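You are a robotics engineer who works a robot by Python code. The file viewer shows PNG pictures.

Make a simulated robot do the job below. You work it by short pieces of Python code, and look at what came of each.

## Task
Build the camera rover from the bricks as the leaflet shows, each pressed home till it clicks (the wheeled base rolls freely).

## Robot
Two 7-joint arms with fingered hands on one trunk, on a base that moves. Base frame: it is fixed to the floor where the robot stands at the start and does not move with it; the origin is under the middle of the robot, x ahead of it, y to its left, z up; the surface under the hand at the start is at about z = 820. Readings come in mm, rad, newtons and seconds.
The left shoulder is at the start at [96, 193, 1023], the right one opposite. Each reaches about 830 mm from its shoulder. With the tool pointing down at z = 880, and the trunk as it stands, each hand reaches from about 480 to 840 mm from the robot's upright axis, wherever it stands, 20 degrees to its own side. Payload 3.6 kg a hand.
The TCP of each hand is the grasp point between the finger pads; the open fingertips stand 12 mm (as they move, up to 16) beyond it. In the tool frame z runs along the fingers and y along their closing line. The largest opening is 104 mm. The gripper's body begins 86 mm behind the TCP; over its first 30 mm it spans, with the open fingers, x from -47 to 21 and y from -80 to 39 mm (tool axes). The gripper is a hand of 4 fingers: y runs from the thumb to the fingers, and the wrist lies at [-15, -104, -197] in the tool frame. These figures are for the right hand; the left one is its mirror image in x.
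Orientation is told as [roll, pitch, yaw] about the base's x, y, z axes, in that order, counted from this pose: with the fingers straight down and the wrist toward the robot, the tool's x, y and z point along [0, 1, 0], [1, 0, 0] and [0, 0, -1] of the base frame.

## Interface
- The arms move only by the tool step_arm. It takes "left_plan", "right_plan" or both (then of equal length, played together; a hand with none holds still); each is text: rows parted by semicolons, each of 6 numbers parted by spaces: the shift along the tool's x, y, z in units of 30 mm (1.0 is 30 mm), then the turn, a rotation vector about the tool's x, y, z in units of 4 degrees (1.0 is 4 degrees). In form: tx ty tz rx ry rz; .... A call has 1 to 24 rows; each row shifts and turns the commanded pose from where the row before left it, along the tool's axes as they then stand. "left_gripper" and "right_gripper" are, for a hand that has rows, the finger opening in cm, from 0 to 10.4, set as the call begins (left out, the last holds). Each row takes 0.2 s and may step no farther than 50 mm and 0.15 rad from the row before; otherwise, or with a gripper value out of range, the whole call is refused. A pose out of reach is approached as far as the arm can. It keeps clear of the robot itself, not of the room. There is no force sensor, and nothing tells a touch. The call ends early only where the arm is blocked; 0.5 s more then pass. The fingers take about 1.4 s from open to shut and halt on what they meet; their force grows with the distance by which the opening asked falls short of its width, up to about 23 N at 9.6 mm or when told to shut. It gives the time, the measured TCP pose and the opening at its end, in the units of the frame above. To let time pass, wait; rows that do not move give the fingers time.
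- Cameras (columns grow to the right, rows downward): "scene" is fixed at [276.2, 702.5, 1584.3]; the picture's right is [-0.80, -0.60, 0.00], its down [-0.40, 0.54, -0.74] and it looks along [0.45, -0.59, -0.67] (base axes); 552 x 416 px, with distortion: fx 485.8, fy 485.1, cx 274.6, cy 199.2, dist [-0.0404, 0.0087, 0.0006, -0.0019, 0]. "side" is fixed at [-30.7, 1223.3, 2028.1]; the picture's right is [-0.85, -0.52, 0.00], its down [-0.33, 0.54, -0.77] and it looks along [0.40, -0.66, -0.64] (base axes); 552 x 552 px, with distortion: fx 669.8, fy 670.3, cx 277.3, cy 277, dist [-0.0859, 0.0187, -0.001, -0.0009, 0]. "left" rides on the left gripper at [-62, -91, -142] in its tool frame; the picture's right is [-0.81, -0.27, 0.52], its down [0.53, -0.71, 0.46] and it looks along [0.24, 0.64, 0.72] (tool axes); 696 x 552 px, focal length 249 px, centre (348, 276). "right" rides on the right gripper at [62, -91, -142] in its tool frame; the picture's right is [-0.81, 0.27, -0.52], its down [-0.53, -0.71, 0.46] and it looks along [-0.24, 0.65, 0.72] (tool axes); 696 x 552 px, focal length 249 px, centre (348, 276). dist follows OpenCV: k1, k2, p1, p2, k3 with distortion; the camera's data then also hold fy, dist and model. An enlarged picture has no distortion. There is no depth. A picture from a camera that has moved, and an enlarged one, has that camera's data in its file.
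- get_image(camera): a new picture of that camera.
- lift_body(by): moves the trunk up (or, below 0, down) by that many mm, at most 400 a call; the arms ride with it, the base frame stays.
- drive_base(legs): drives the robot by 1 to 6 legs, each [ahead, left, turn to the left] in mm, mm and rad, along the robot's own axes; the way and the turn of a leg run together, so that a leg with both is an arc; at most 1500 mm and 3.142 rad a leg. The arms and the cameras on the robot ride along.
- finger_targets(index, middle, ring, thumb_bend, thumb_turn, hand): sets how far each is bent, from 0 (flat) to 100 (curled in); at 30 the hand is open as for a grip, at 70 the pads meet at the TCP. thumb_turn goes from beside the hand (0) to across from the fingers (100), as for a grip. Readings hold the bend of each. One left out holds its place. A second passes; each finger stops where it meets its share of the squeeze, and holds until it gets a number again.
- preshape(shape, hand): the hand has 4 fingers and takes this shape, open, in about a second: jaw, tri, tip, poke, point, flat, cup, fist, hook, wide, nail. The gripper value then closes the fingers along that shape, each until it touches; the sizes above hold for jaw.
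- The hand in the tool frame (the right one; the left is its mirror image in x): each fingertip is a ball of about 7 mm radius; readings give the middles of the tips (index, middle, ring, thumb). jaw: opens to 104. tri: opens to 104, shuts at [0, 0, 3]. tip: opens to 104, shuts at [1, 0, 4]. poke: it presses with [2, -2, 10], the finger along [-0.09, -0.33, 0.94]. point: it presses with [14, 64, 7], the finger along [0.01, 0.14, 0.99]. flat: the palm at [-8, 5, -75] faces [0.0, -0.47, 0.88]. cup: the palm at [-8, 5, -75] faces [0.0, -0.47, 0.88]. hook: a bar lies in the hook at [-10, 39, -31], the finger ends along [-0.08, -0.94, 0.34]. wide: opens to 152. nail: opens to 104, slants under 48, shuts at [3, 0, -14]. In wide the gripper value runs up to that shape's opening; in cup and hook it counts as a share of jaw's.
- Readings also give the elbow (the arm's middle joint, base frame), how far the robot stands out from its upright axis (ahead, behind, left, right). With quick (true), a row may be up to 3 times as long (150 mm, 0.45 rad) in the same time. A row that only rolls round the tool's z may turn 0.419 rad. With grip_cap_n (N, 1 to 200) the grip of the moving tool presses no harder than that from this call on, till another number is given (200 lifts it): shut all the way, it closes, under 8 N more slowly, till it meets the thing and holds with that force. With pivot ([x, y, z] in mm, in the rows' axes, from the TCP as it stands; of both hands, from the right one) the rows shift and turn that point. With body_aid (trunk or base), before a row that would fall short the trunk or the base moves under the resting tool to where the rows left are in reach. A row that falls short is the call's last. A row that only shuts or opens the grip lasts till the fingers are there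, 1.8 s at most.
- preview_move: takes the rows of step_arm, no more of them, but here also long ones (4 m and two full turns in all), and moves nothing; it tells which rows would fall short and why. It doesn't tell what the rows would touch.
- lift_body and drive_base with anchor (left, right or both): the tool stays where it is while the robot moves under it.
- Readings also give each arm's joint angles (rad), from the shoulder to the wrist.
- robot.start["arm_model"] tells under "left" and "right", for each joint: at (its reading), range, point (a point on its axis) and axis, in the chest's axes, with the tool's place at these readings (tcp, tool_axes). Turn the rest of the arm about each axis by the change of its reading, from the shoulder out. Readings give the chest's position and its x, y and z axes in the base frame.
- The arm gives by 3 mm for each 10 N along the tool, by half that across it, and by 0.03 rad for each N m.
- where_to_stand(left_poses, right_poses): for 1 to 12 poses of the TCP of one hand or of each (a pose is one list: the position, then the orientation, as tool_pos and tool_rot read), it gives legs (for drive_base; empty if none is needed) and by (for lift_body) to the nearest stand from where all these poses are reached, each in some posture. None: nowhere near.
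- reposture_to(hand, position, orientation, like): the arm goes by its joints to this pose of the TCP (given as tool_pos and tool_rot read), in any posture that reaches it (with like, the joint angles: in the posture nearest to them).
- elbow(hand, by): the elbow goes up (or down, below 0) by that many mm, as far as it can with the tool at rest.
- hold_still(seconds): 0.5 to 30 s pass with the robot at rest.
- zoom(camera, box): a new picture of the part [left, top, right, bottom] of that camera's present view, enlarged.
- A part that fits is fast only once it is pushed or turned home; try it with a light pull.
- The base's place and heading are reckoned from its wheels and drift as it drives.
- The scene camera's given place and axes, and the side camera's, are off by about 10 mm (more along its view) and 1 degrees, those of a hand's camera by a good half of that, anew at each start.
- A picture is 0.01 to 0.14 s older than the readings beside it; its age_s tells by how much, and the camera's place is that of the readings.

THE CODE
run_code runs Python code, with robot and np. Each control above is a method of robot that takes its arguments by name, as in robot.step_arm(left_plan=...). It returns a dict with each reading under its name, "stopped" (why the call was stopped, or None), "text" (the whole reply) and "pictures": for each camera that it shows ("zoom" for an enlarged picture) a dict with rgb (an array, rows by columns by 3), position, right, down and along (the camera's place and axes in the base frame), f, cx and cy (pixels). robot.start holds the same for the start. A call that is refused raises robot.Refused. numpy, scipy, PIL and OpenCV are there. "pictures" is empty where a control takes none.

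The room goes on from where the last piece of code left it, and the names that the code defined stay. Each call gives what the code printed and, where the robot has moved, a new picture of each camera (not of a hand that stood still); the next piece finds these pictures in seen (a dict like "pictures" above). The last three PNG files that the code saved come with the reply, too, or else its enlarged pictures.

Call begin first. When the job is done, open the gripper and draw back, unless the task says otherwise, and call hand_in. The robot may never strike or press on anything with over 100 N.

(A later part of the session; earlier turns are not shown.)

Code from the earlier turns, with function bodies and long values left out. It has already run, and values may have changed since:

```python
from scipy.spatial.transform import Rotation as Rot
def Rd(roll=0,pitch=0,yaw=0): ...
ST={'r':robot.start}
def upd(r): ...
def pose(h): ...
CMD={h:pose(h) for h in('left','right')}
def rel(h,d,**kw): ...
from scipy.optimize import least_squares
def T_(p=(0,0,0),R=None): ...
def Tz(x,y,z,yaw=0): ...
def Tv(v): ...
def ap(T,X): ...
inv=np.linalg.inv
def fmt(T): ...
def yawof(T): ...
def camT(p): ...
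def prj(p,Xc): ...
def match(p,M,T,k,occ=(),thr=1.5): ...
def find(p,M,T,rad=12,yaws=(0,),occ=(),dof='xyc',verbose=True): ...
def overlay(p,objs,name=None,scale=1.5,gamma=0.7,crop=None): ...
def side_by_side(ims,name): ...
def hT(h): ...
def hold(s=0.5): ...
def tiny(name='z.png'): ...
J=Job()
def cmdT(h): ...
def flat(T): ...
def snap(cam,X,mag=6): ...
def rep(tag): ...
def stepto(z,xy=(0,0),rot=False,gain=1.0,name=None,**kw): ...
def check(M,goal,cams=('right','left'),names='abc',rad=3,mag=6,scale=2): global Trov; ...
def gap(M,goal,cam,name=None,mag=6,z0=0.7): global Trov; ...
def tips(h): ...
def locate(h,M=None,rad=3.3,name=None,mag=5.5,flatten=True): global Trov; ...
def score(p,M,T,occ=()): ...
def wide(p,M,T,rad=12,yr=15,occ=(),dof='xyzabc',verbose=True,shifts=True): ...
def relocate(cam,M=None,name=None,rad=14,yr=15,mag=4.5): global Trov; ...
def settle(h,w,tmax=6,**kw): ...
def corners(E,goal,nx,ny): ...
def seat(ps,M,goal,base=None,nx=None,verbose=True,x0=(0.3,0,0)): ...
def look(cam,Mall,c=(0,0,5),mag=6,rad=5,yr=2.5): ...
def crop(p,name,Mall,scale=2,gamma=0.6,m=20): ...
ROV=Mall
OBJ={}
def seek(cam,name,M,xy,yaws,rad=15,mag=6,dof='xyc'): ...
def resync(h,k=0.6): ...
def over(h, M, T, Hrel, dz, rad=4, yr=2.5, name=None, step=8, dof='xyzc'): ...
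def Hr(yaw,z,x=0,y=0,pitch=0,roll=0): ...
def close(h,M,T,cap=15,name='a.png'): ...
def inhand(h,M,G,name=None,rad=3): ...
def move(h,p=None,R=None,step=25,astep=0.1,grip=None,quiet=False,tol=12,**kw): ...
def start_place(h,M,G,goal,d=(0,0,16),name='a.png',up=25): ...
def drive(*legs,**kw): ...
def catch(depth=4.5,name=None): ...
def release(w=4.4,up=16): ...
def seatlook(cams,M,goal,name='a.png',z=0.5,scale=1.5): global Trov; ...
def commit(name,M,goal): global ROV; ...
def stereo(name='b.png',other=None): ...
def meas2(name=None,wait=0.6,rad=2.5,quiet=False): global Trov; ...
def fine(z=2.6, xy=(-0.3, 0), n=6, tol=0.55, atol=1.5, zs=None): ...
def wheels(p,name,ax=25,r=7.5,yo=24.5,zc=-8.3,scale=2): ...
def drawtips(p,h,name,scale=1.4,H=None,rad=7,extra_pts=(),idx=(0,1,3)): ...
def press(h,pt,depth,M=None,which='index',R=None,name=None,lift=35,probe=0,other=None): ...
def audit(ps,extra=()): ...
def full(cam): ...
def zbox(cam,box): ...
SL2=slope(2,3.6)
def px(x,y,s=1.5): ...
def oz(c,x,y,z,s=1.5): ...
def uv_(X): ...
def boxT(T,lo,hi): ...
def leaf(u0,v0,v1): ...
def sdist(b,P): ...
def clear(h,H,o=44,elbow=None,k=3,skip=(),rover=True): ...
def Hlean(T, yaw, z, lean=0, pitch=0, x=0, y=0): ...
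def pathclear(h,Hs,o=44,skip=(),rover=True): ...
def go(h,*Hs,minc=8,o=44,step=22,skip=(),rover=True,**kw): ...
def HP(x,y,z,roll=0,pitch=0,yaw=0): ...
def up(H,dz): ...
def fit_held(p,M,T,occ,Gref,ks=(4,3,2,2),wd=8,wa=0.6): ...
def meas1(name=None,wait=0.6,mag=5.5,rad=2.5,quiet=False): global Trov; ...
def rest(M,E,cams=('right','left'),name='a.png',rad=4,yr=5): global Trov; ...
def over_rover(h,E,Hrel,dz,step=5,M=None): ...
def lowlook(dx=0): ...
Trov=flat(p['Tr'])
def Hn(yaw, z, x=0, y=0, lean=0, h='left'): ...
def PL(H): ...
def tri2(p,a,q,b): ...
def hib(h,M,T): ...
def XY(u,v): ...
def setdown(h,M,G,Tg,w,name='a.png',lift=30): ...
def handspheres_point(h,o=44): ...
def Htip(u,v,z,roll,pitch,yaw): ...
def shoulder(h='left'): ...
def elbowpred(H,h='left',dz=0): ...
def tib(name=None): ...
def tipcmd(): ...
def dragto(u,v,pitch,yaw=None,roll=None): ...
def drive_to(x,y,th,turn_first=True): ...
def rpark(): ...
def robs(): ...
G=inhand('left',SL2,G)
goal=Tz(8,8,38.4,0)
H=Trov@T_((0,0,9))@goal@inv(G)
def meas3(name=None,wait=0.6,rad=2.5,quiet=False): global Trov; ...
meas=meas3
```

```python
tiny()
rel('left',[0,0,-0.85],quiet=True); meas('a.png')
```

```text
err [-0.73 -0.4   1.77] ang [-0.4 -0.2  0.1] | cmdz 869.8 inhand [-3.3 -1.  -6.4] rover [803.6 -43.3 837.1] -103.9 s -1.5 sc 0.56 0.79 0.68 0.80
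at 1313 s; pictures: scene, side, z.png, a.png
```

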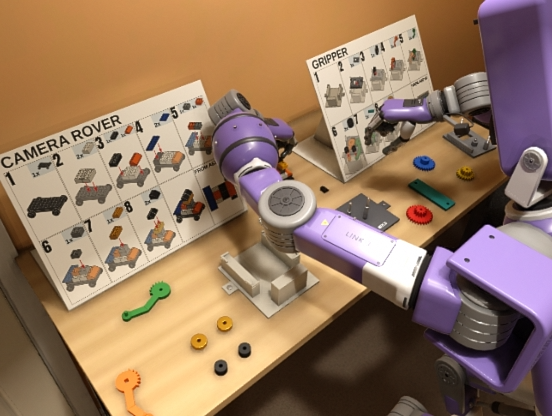

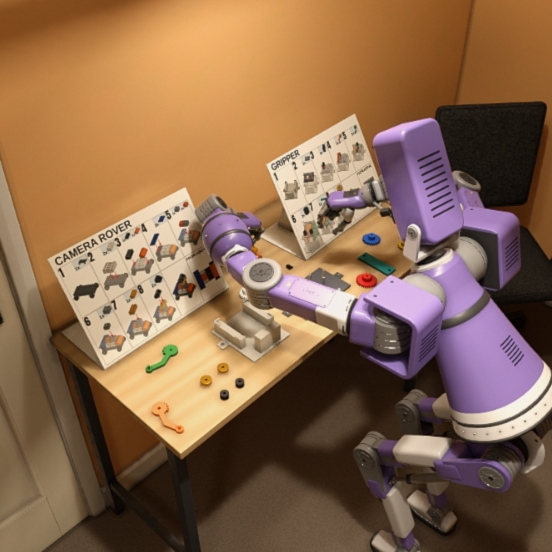

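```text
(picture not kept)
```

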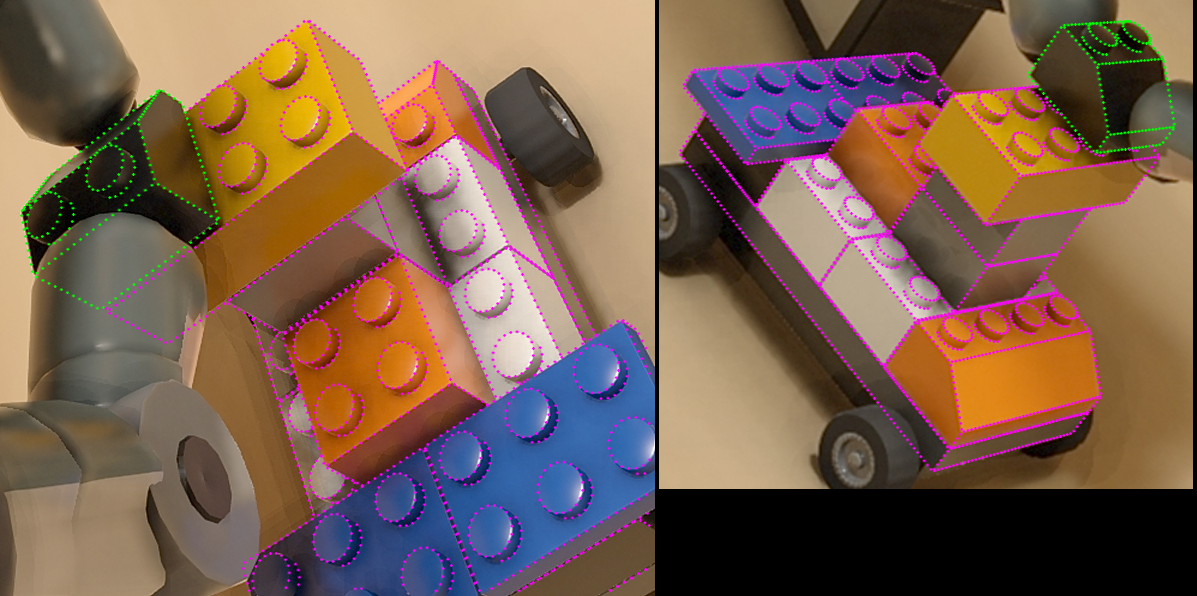

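```python
tiny()
rel('left',flat(Trov)[:3,:3]@[0.62,0.25,0.82],quiet=True); meas()
```

```text
err [-0.05  0.02  2.59] ang [-0.4 -0.3  0.5] | cmdz 870.7 inhand [-3.3 -1.  -6.4] rover [804.2 -42.4 836.3] -104.3 s -1.5 sc 0.57 0.80 0.65 0.80
at 1314 s; pictures: scene, side, z.png
```

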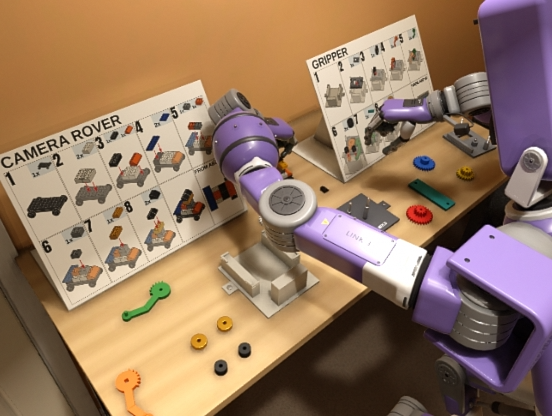

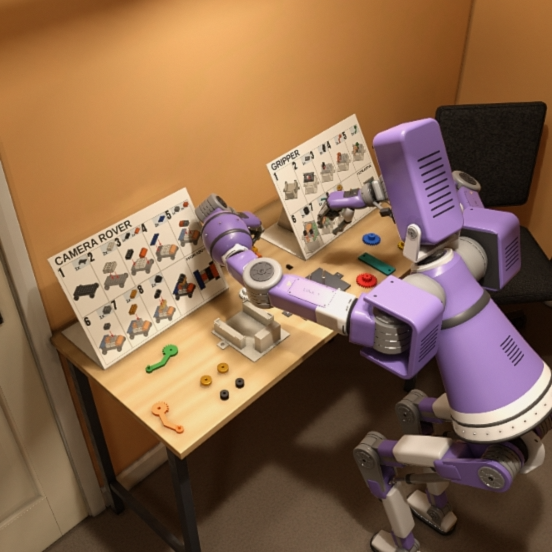

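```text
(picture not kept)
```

```python
tiny()
rel('left',[0,0,-1.3],quiet=True); meas()
if np.hypot(*J.e[:2])<0.45:
    rel('left',[0,0,-1.1],quiet=True); meas('a.png')
```

```text
err [-0.03  0.    1.41] ang [-0.7 -0.2  0.5] | cmdz 869.4 inhand [-3.3 -0.9 -6.4] rover [804.4 -43.  835.9] -104.5 s -2.2 sc 0.54 0.79 0.65 0.80
err [-0.07  0.01  1.26] ang [-0.6  0.1  0.5] | cmdz 868.3 inhand [-3.1 -1.8 -6.9] rover [804.3 -40.9 835.1] -104.4 s -2.2 sc 0.57 0.80 0.65 0.80
at 1317 s; pictures: scene, side, z.png, a.png
```

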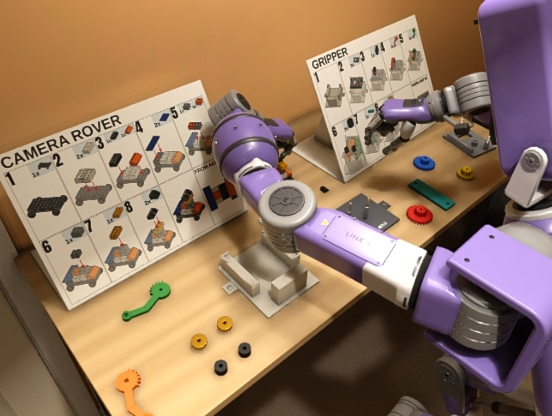

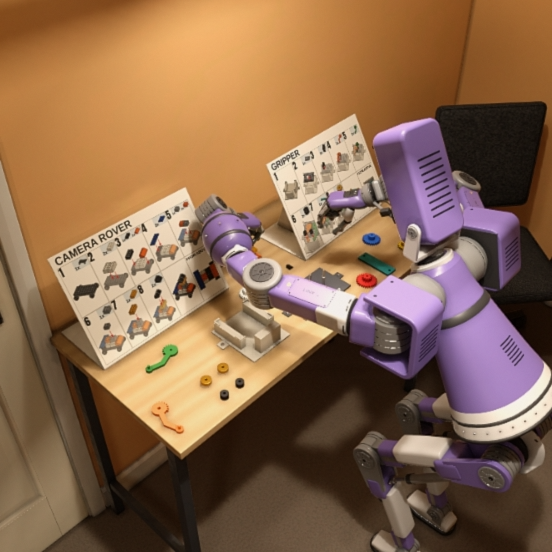

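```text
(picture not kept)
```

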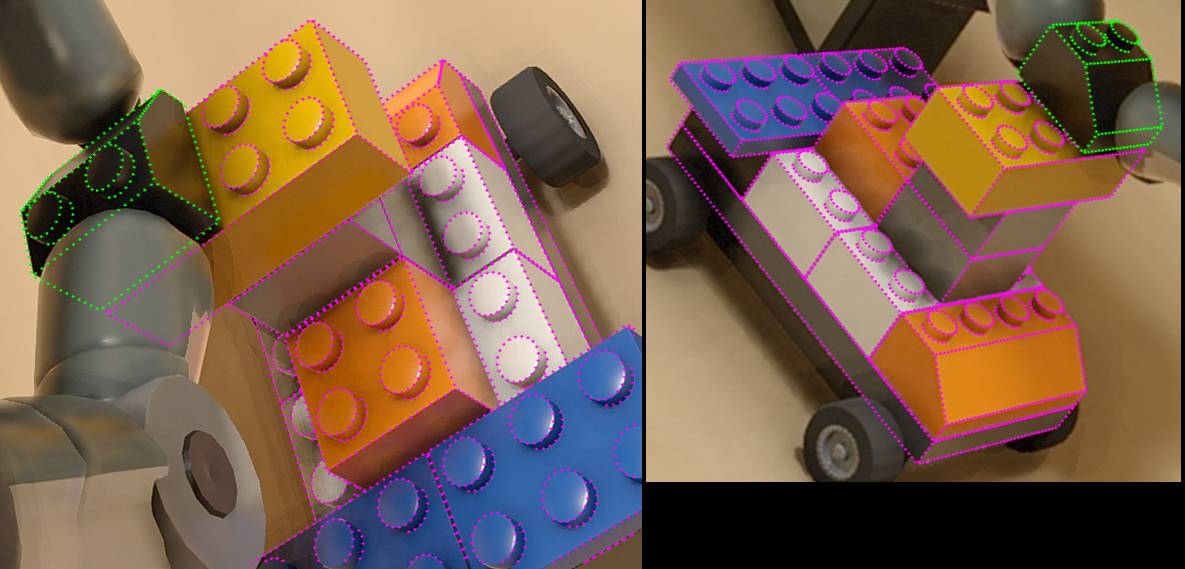

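```python
tiny()
release(2.8,up=22)
E=rest(SL2,J.rel,cams=('left','right'),name='a.png',rad=2,yr=2.5)
```

```text
opening 28.0 tips [[-2.0, 21.6, -14.3], [-2.4, -21.4, -15.0]]
rests at xyz 8.00 8.06 39.55 rpy -0.43 0.98 0.47 [np.float64(0.54), np.float64(0.67)]
at 1321 s; pictures: scene, left, side, z.png, a.png
```

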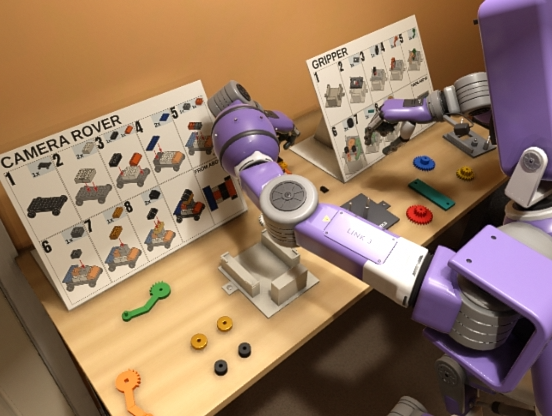

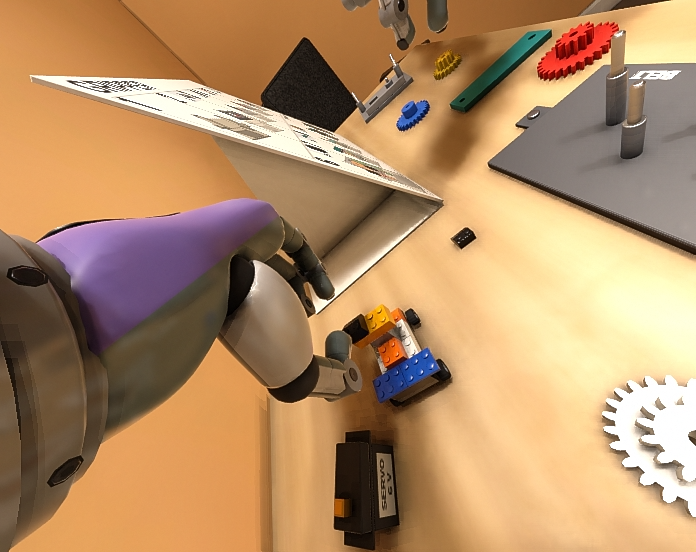

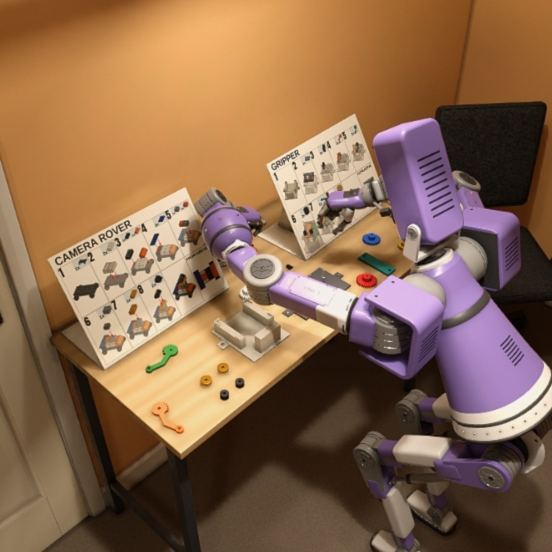

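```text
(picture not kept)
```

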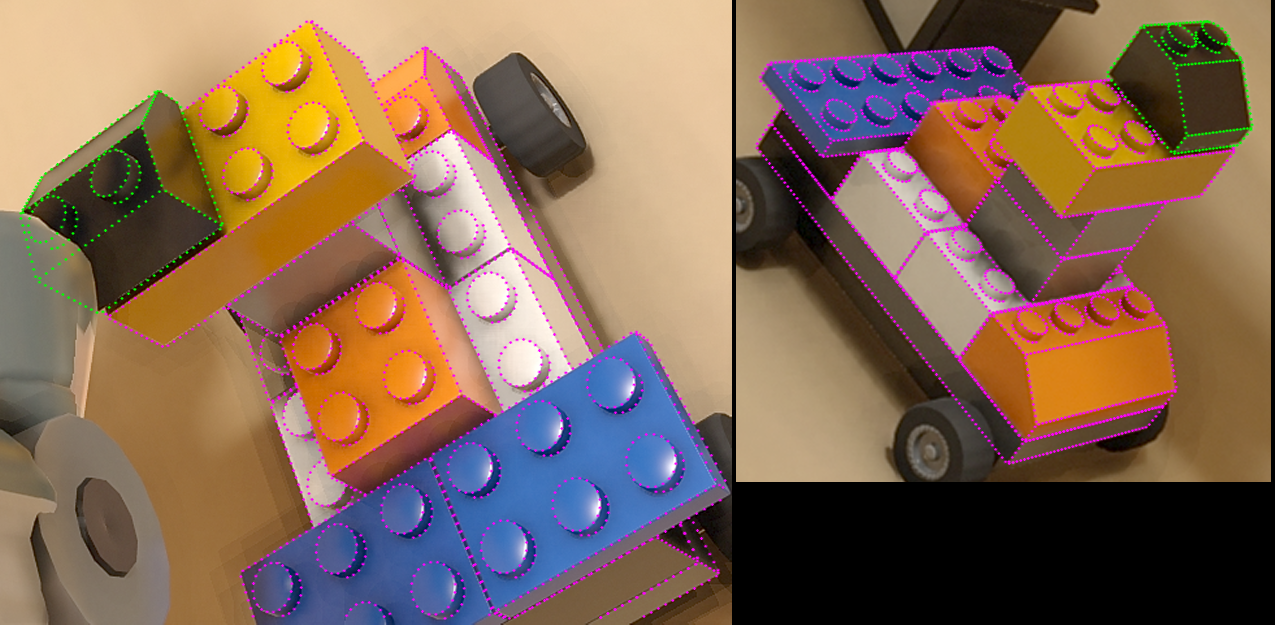

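```python
tiny()
Mall=ROV+SL2.moved(E)
rel('left',[0,0,30],step=12,quiet=True)
go('left',HP(785,-35,935,3,-3,-60),HP(778,-38,930,0,0,yawof(Trov)+90),o=28)
upd(robot.preshape(shape='tip',hand='left')); hold(1.0); settle('left',4.4,grip_cap_n=200)
relocate('left',Mall,rad=5,yr=2.5); T0=Trov.copy()
press('left',(9.6,5.4,38.4+12.6),4,M=Mall,which='index',R=Rd(0,0,yawof(Trov)+90),name='b.png',other='right',lift=0)
E=seatlook(('left','right'),SL2,goal,name='a.png',z=1.0); print('rover moved',(inv(T0)@Trov)[:3,3].round(1))
```

```text
left at [778.6 -38.8 929.6] path min (31.5, 'rover', 'ttip') now [(42.3, 'rover', 'itip'), (77.6, 'servo', 'itip')] q [ 2.5  0.5 -1.7  1.6  1.3 -1.3  1.1]
opening 43.1 tips [[0.1, 28.4, 3.9], [-0.4, -29.6, 3.6]]
wide: xyz 803.83 -39.45 834.88 rpy -0.10 0.03 -104.36 score 0.71
tip was over point by [0.8 0.2 2.5] lag 2.6 tip [ 0.1 29.6  4.5]
seat z 1.05 tilt -1.4 0.8 (0,0):1.35 (16,0):1.14 (0,16):0.96 (16,16):0.75 sc [np.float64(0.46), np.float64(0.6)]
rover moved [-1.8  1.4  2.7]
at 1338 s; pictures: scene, left, side, z.png, b.png, a.png
```

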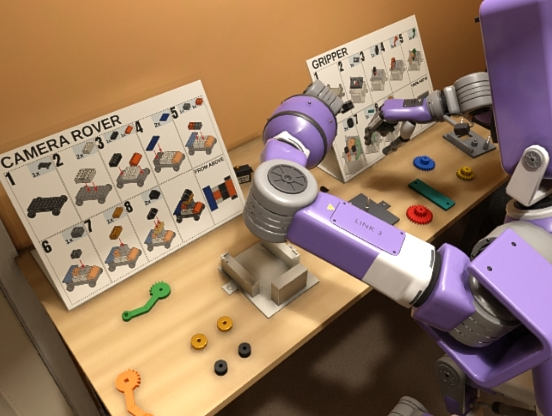

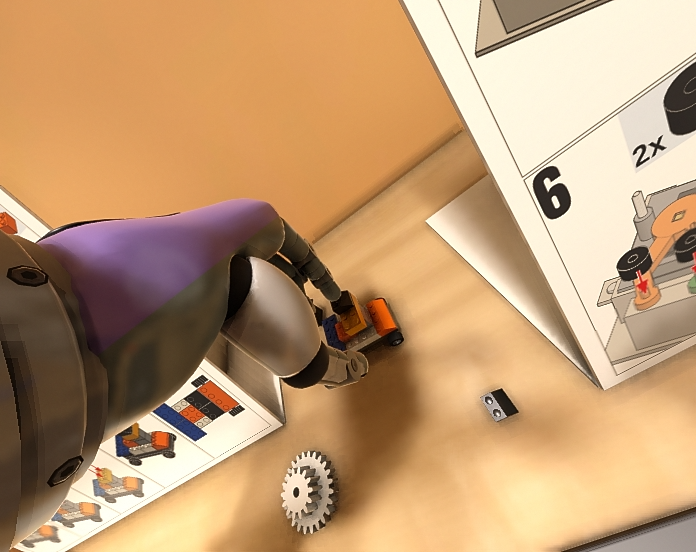

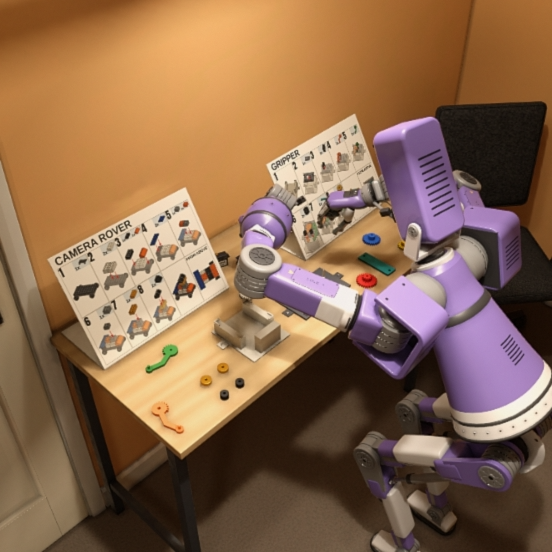

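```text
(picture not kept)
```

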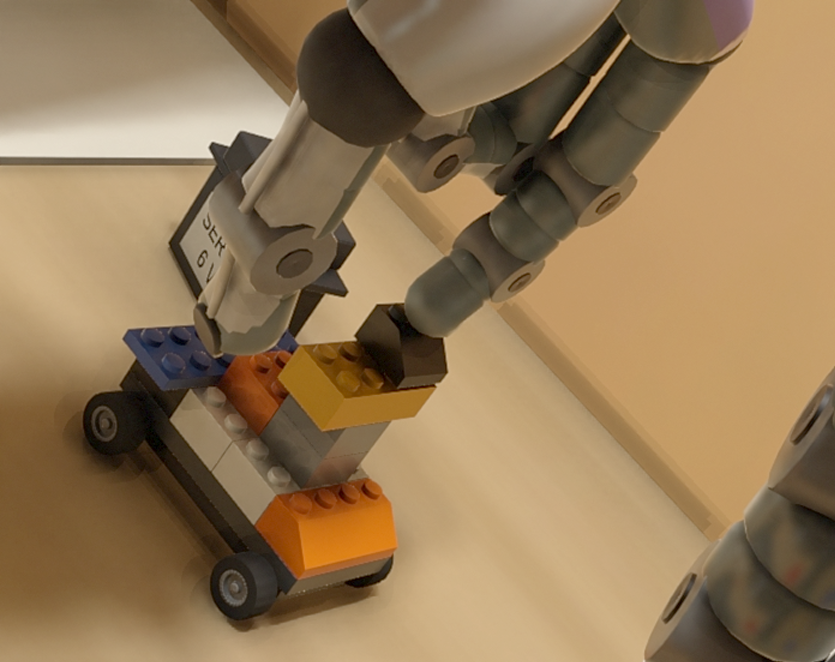

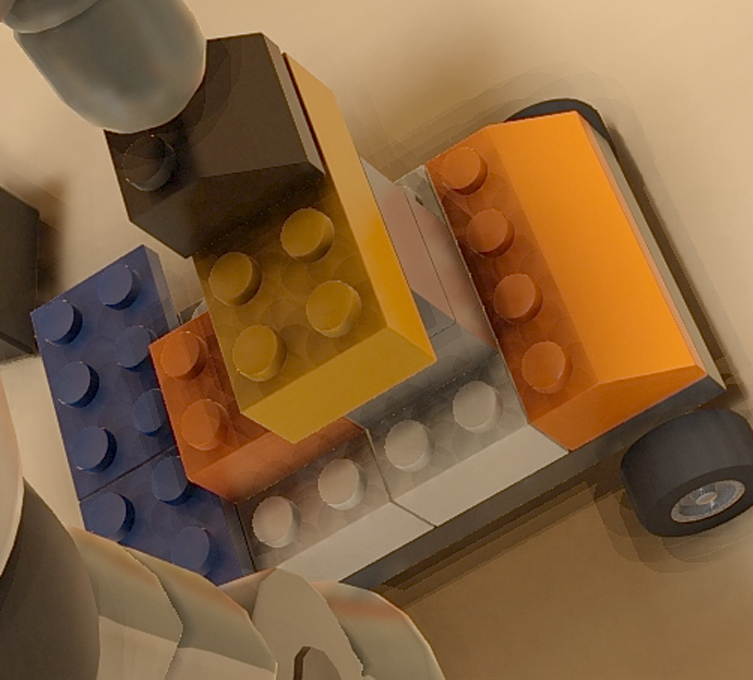

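```python
tiny()
Mall=ROV+SL2.moved(E); T0=Trov.copy()
press('left',(9.4,4.8,38.4+12.4),13.5,M=Mall,which='index',R=Rd(0,0,yawof(Trov)+90),name='b.png',other='right',lift=25)
E=seatlook(('left','right'),SL2,goal,name='a.png',z=0.2); print('rover moved',(inv(T0)@Trov)[:3,3].round(1))
```

```text
tip was over point by [-0.4  0.7  2.9] lag 10.8 tip [ 0.7 28.8  3.8]
seat z -0.20 tilt -0.6 0.3 (0,0):-0.07 (16,0):-0.15 (0,16):-0.24 (16,16):-0.33 sc [np.float64(0.72), np.float64(0.71)]
rover moved [ 0.2 -0.5 -2.3]
at 1348 s; pictures: scene, left, side, z.png, b.png, a.png
```

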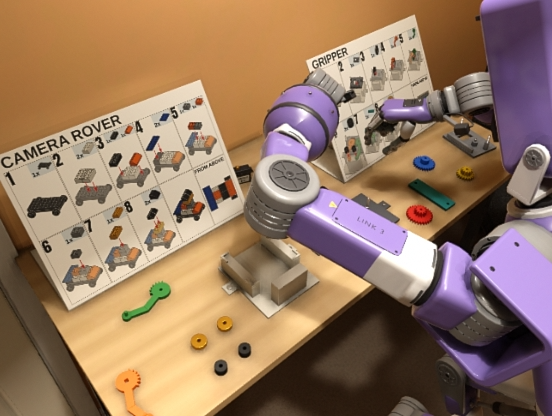

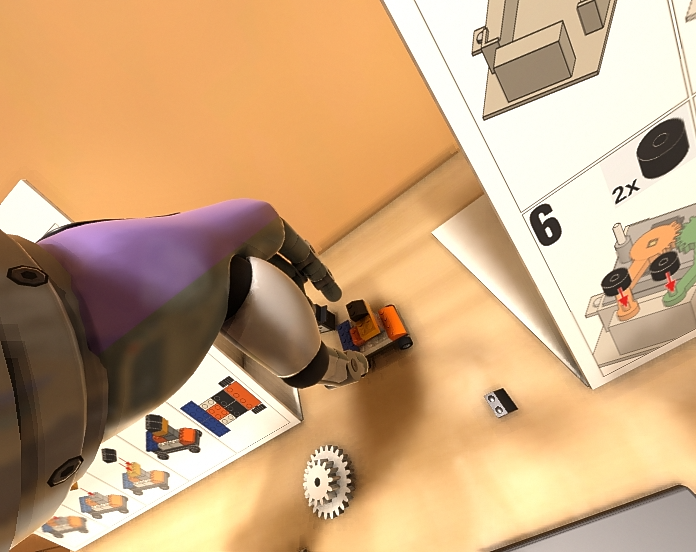

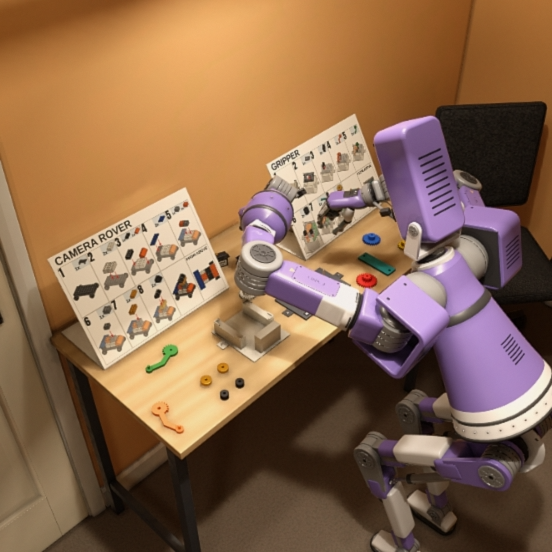

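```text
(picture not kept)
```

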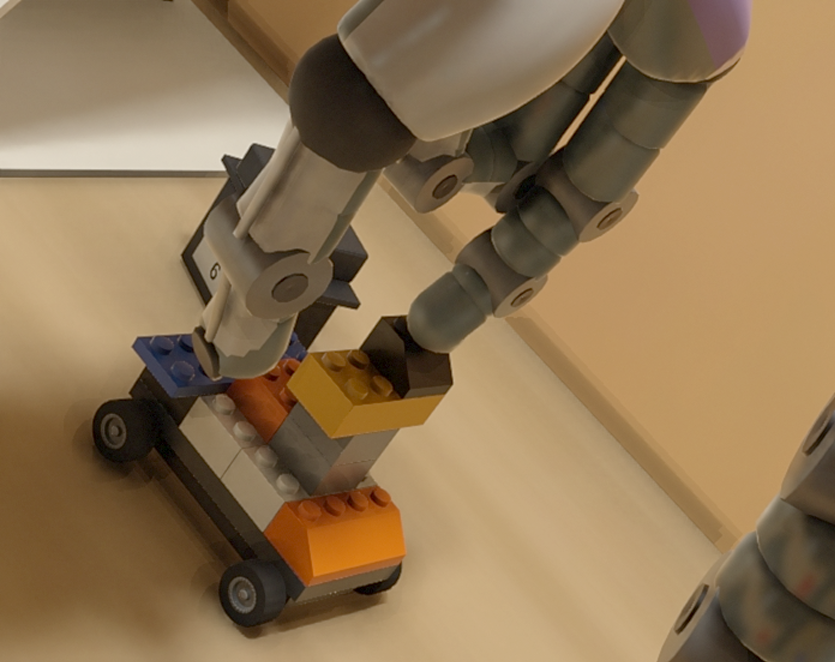

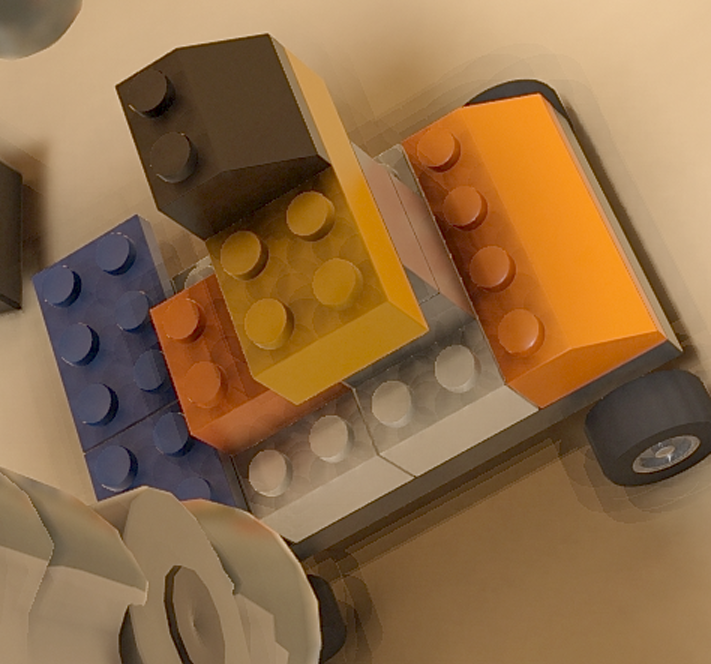

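```python
tiny()
commit('bslope2',SL2,goal)
rpark()
settle('left',3.0)
im=seek('left','bslope1',SL2,OBJ['bslope1'][:2,3],np.arange(-110,-94,2.5),rad=8)
T=OBJ['bslope1']; Hrel=Hlean(np.eye(4),90,13.2,0,x=-2.5); Hp=T@Hrel; print(clear('left',Hp,30,None,3))
go('left',up(cmdT('left'),10),up(Hp,85),up(Hp,30),o=30)
T=over('left',SL2,T,Hrel,12,rad=6,yr=5,dof='xyc')
T=over('left',SL2,T,Hrel,4,rad=3,step=4,dof='xyc')
T=over('left',SL2,T,Hrel,-0.5,rad=3,step=4,dof='xyc')
T,p=hib('left',SL2,T); overlay(p,[(SL2,T)],'a.png',1.2,0.6)
```

```text
right at [ 587.8 -272.7 1000.2] path min (92.5, 'gleaf', 'itip') now [(98.3, 'gstrut', 'm4'), (99.0, 'table', 'itip')] q [ 2.1  1.1 -0.9  2.1  1.4 -1.7  0.8]
opening 28.3 tips [[-0.5, 21.8, 4.1], [0.5, -24.1, 2.9]]
bslope1 xyz 696.33 -82.84 820.00 rpy 0.00 0.00 -102.48 score 0.81
[(19.2, 'table', 't2'), (23.8, 'board', 't2'), (25.2, 'pegs', 't4')]
left at [696.7 -81.1 864.1] path min (29.7, 'rover', 'itip') now [(35.2, 'gleaf', 'i4'), (39.0, 'rover', 'm2')] q [ 2.5  0.4 -1.8  1.9  1.1 -1.3  1.5]
brick xyz 696.88 -82.50 820.00 rpy 0.00 0.00 -102.27 score 0.60 hand in brick [-1.1  0.4 45.8]
brick xyz 696.29 -83.00 820.00 rpy 0.00 0.00 -102.52 score 0.56 hand in brick [-3.   0.5 23.4]
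brick xyz 696.95 -82.19 820.00 rpy 0.00 0.00 -102.40 score 0.61 hand in brick [-1.5 -0.7 17.8]
hand in brick [-1.85 -0.45 14.18] brick xyz 697.22 -82.49 818.28 rpy 0.00 0.00 -102.62 sc 0.55 cmd [696.9 -78.9 831.8] pose [696.7 -80.1 832.9]
at 1360 s; pictures: scene, right, left, side, z.png, a.png
```

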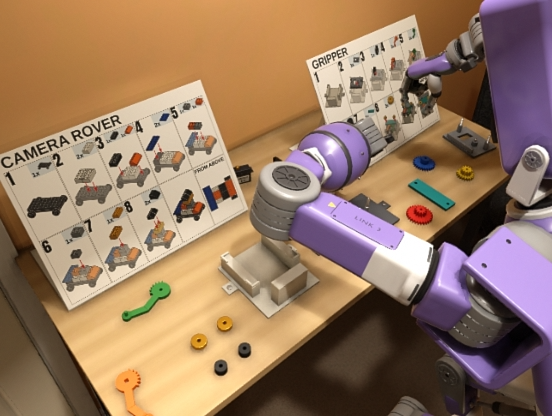

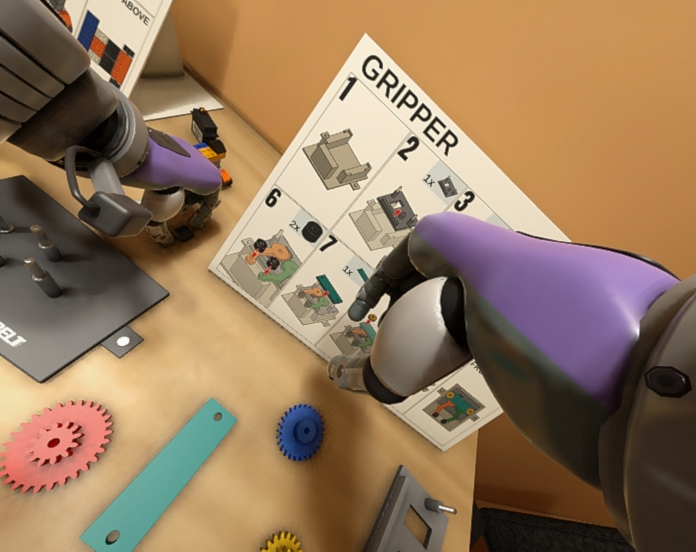

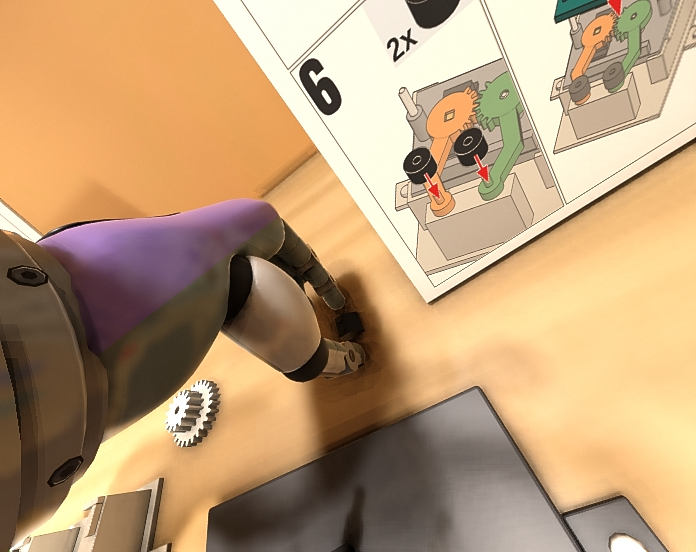

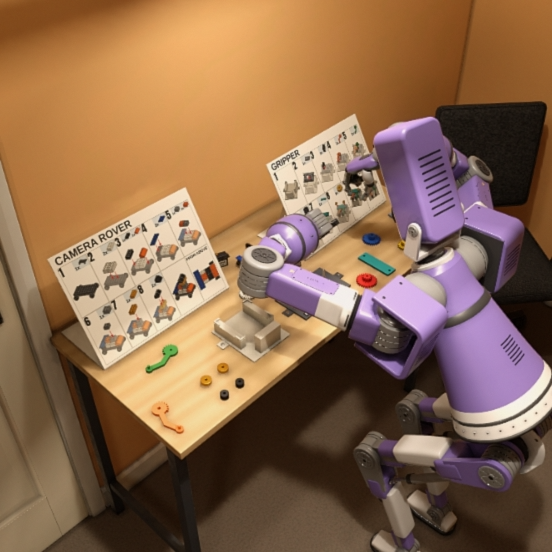

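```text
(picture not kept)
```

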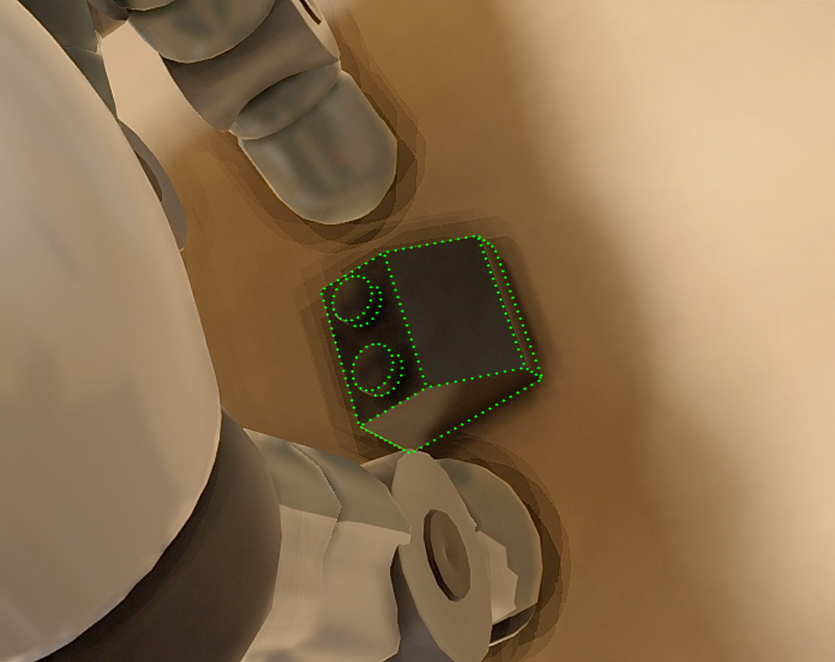

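```python
tiny()
G=close('left',SL2,T,cap=7.5,name=None)
rel('left',[0,0,10],step=5,quiet=True); G=inhand('left',SL2,G)
assert abs(G[2,3]-14)<2.5
Tg=Tz(702,-16,820,-96); H=Tg@inv(G); print(clear('left',H,30,None,3))
go('left',up(H,10),o=16,step=12)
OBJ['bslope1']=setdown('left',SL2,G,Tg,2.8,lift=35)
```

```text
opening 7.4 tips [[-1.1, 11.2, 4.9], [-0.4, -13.2, 2.6]]
in hand xyz -2.42 -1.25 13.40 rpy 178.09 0.16 -179.26 score 0.31
in hand xyz -2.19 -1.13 13.56 rpy 178.25 -1.30 -179.16 score 0.40 open 7.3
[(17.7, 'pegs', 't4'), (18.6, 'table', 't2'), (18.9, 'board', 't2')]
left at [703.2 -14.1 842.7] path min (24.5, 'pegs', 't4') now [(24.7, 'pegs', 't4'), (28.2, 'table', 't2')] q [ 2.4  0.6 -1.8  2.   1.  -1.4  1.6]
in hand xyz -2.42 -1.12 13.38 rpy 177.12 -1.16 179.67 score 0.42 open 8.3
piece z 822.4
lag -0.9 z 820.3; lag 0.5 z 820.5; lag 1.5 z 820.3; opening 29.1 tips [[1.0, 21.8, 4.4], [-0.1, -23.3, 3.4]]
xyz 702.21 -16.70 820.00 rpy 0.00 0.00 -95.49 sc 0.62
at 1377 s; pictures: scene, left, side, z.png, a.png
```

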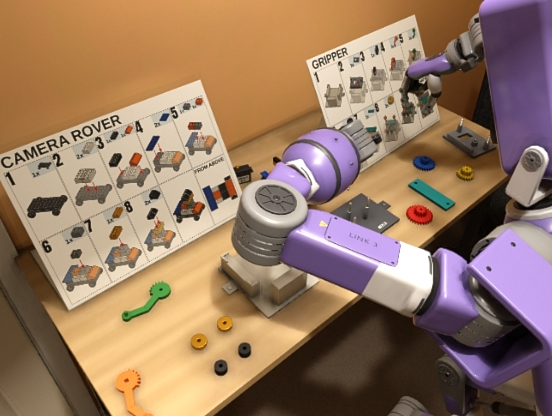

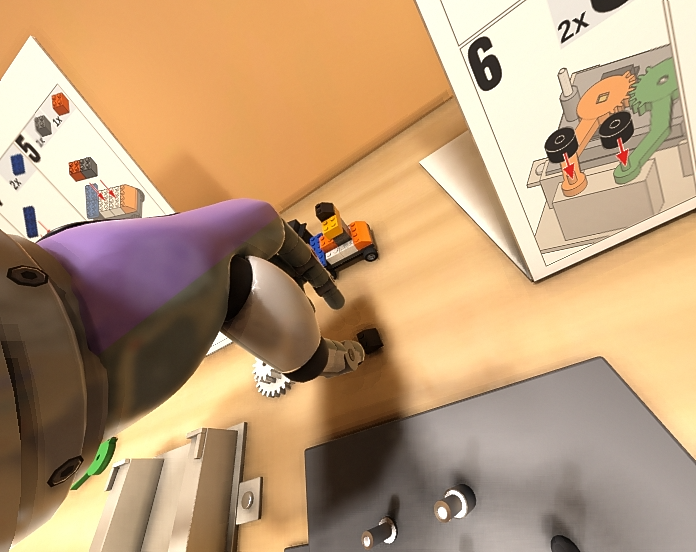

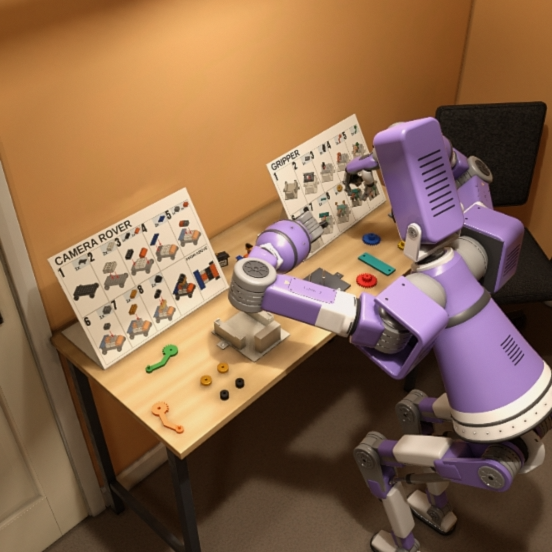

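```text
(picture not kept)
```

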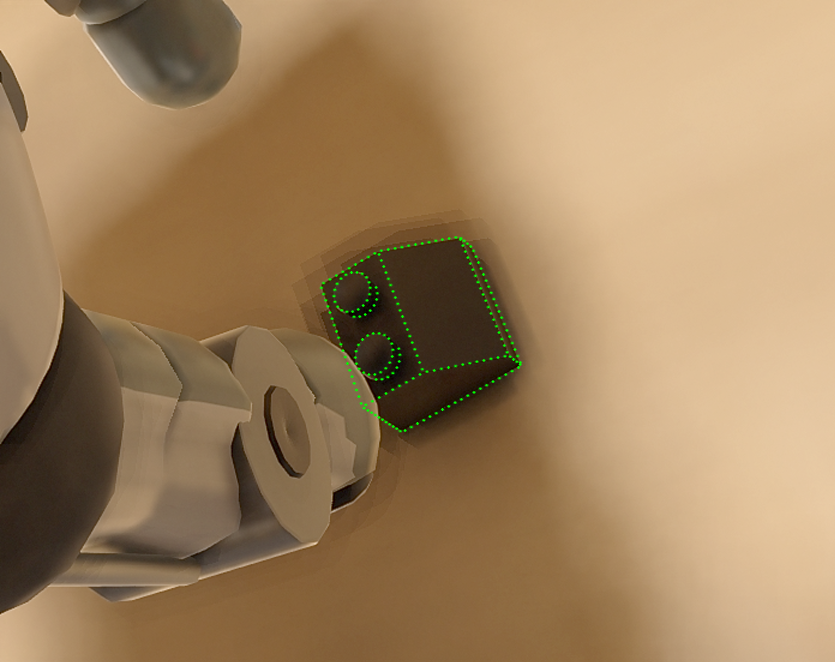

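```python
tiny()
T=OBJ['bslope1']; Hrel=Hn(0,8,lean=8,x=-0.5,y=-0.6); Hp=T@Hrel
go('left',up(cmdT('left'),40),HP(705,-15,912,4,0,-55),up(Hp,90),o=30)
upd(robot.preshape(shape='nail',hand='left')); hold(1.0); settle('left',2.8,grip_cap_n=200)
go('left',up(Hp,35),o=28)
T=over('left',SL2,T,Hrel,14,rad=6,yr=5,dof='xyc')
T=over('left',SL2,T,Hrel,4,rad=3,step=5,dof='xyc')
T=over('left',SL2,T,Hrel,0.8,rad=3,step=3,dof='xyc')
T,p=hib('left',SL2,T)
for i in range(3):
    if ap(inv(T),p['hand'][:3,3])[2]<-3.85 or pose('left')[0][2]-CMD['left'][0][2]>1.5: break
    rel('left',[0,0,-1.1],quiet=True); T,p=hib('left',SL2,T)
overlay(p,[(SL2,T)],'a.png',1.2,0.5)
```

```text
left at [706.7 -17.3 904.5] path min (36.6, 'pegs', 't2') now [(63.5, 'gear', 'ttip'), (67.4, 'rover', 'itip')] q [ 2.4  0.7 -1.5  1.7  1.9 -1.1 -0.6]
opening 28.5 tips [[-2.7, 21.2, -14.2], [-2.1, -21.8, -14.4]]
left at [706.3 -17.1 849. ] path min (28.5, 'gear', 't2') now [(28.4, 'gear', 't2'), (34.8, 'table', 't2')] q [ 2.3  0.8 -1.6  1.7  1.9 -1.  -0.6]
brick xyz 703.48 -17.52 820.00 rpy 0.00 0.00 -95.37 score 0.67 hand in brick [-0.2  2.3 30.4]
brick xyz 703.36 -16.86 820.00 rpy 0.00 0.00 -95.26 score 0.50 hand in brick [0.5 5.3 7.3]
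brick xyz 701.14 -16.25 820.00 rpy 0.00 0.00 -95.42 score 0.55 hand in brick [-0.5  3.  -2.2]
hand in brick [-1.27  2.33 -2.53] brick xyz 703.11 -17.13 818.85 rpy 0.00 0.00 -95.32 sc 0.64 cmd [706.5 -17.  815.2] pose [706.9 -16.1 816. ]
hand in brick [-1.34  2.35 -3.81] brick xyz 703.83 -18.99 819.41 rpy 0.00 0.00 -95.35 sc 0.65 cmd [706.5 -17.  814.1] pose [708.  -16.9 814.2]
hand in brick [-1.12  2.38 -4.11] brick xyz 703.84 -18.94 819.55 rpy 0.00 0.00 -95.34 sc 0.66 cmd [706.5 -17.  813. ] pose [706.8 -16.4 814.9]
at 1395 s; pictures: scene, left, side, z.png, a.png
```

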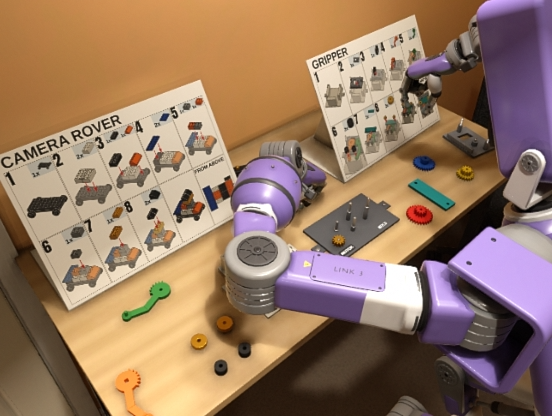

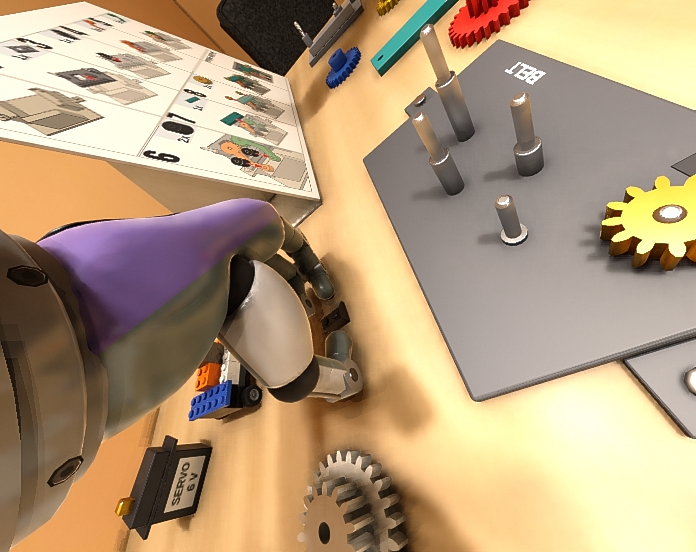

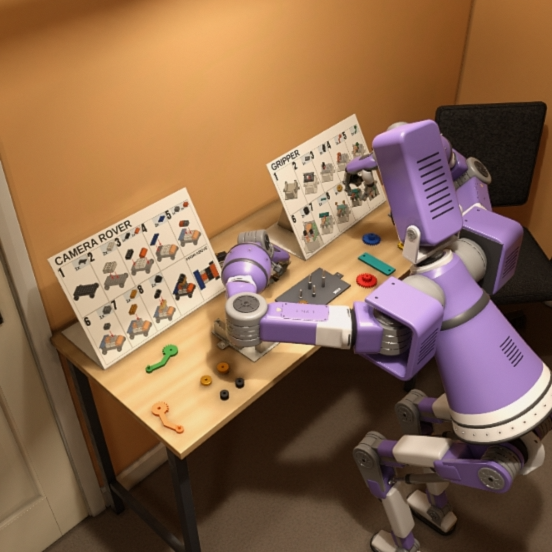

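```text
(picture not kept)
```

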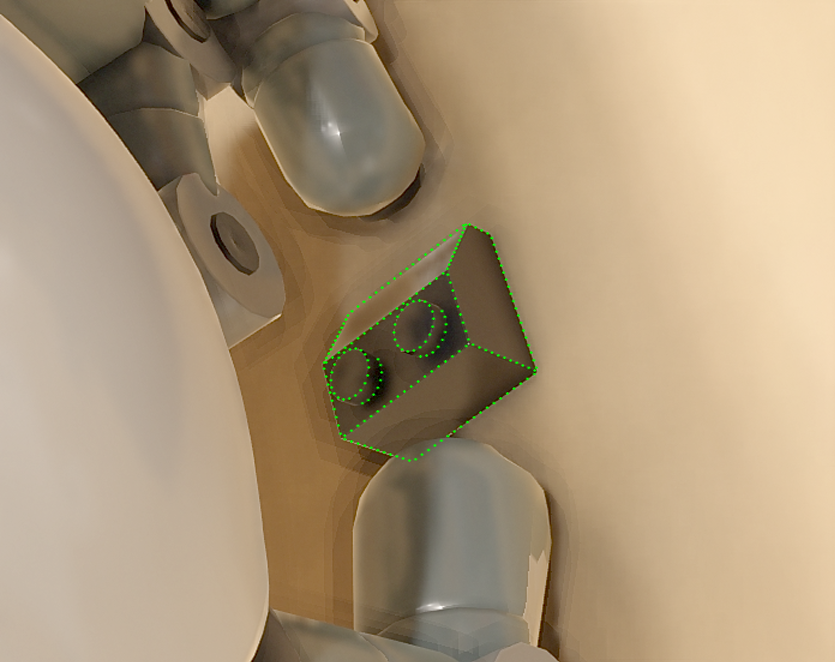

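```python
tiny()
G=close('left',SL2,T,cap=5,name=None)
rel('left',[0,0,6],step=2.5,quiet=True); G=inhand('left',SL2,G)
for i in range(2):
    hold(3); G=inhand('left',SL2,G,'a.png'); print(fmt(hT('left')@G))
```

```text
opening 11.6 tips [[-3.9, 12.0, -13.7], [-3.4, -14.1, -14.9]]
in hand xyz -1.61 0.90 -4.80 rpy 172.40 -2.13 89.11 score 0.48
in hand xyz -1.50 0.17 -4.52 rpy 174.39 -6.70 85.64 score 0.59 open 11.0
in hand xyz -1.41 -0.14 -4.68 rpy 174.31 -5.49 87.06 score 0.58 open 11.4
xyz 705.76 -16.49 822.14 rpy 2.49 5.36 -91.76
in hand xyz -1.41 -0.12 -4.67 rpy 174.26 -5.45 87.02 score 0.61 open 11.4
xyz 705.76 -16.51 822.13 rpy 2.44 5.31 -91.74
at 1406 s; pictures: scene, left, side, z.png, a.png
```

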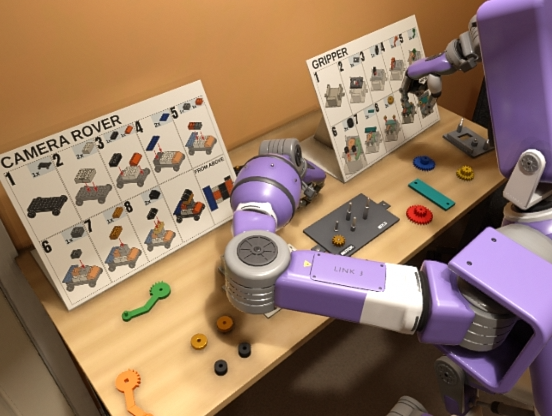

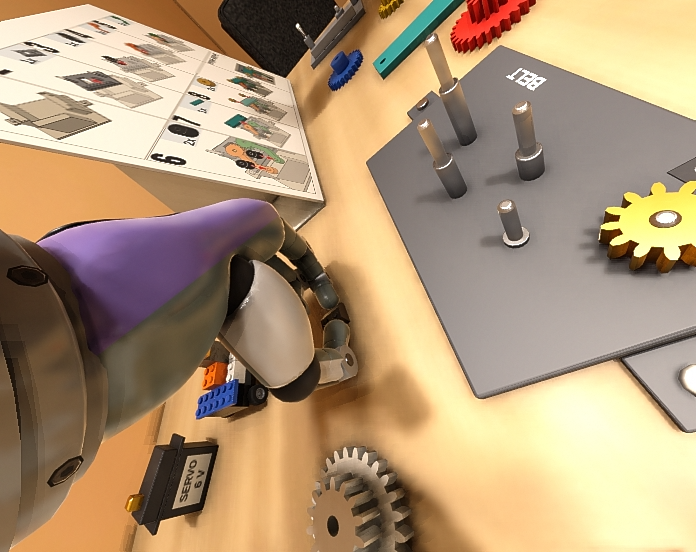

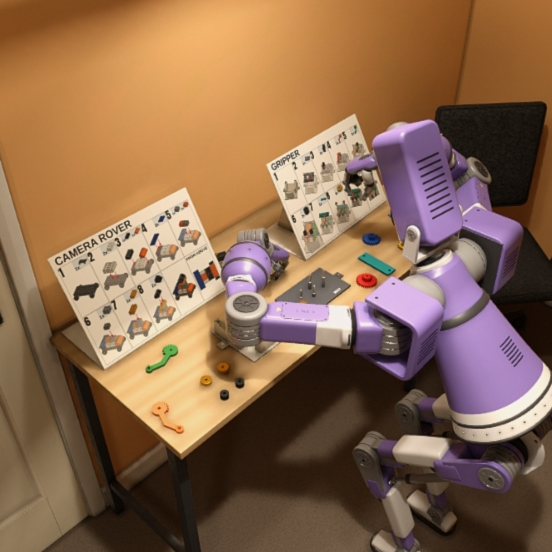

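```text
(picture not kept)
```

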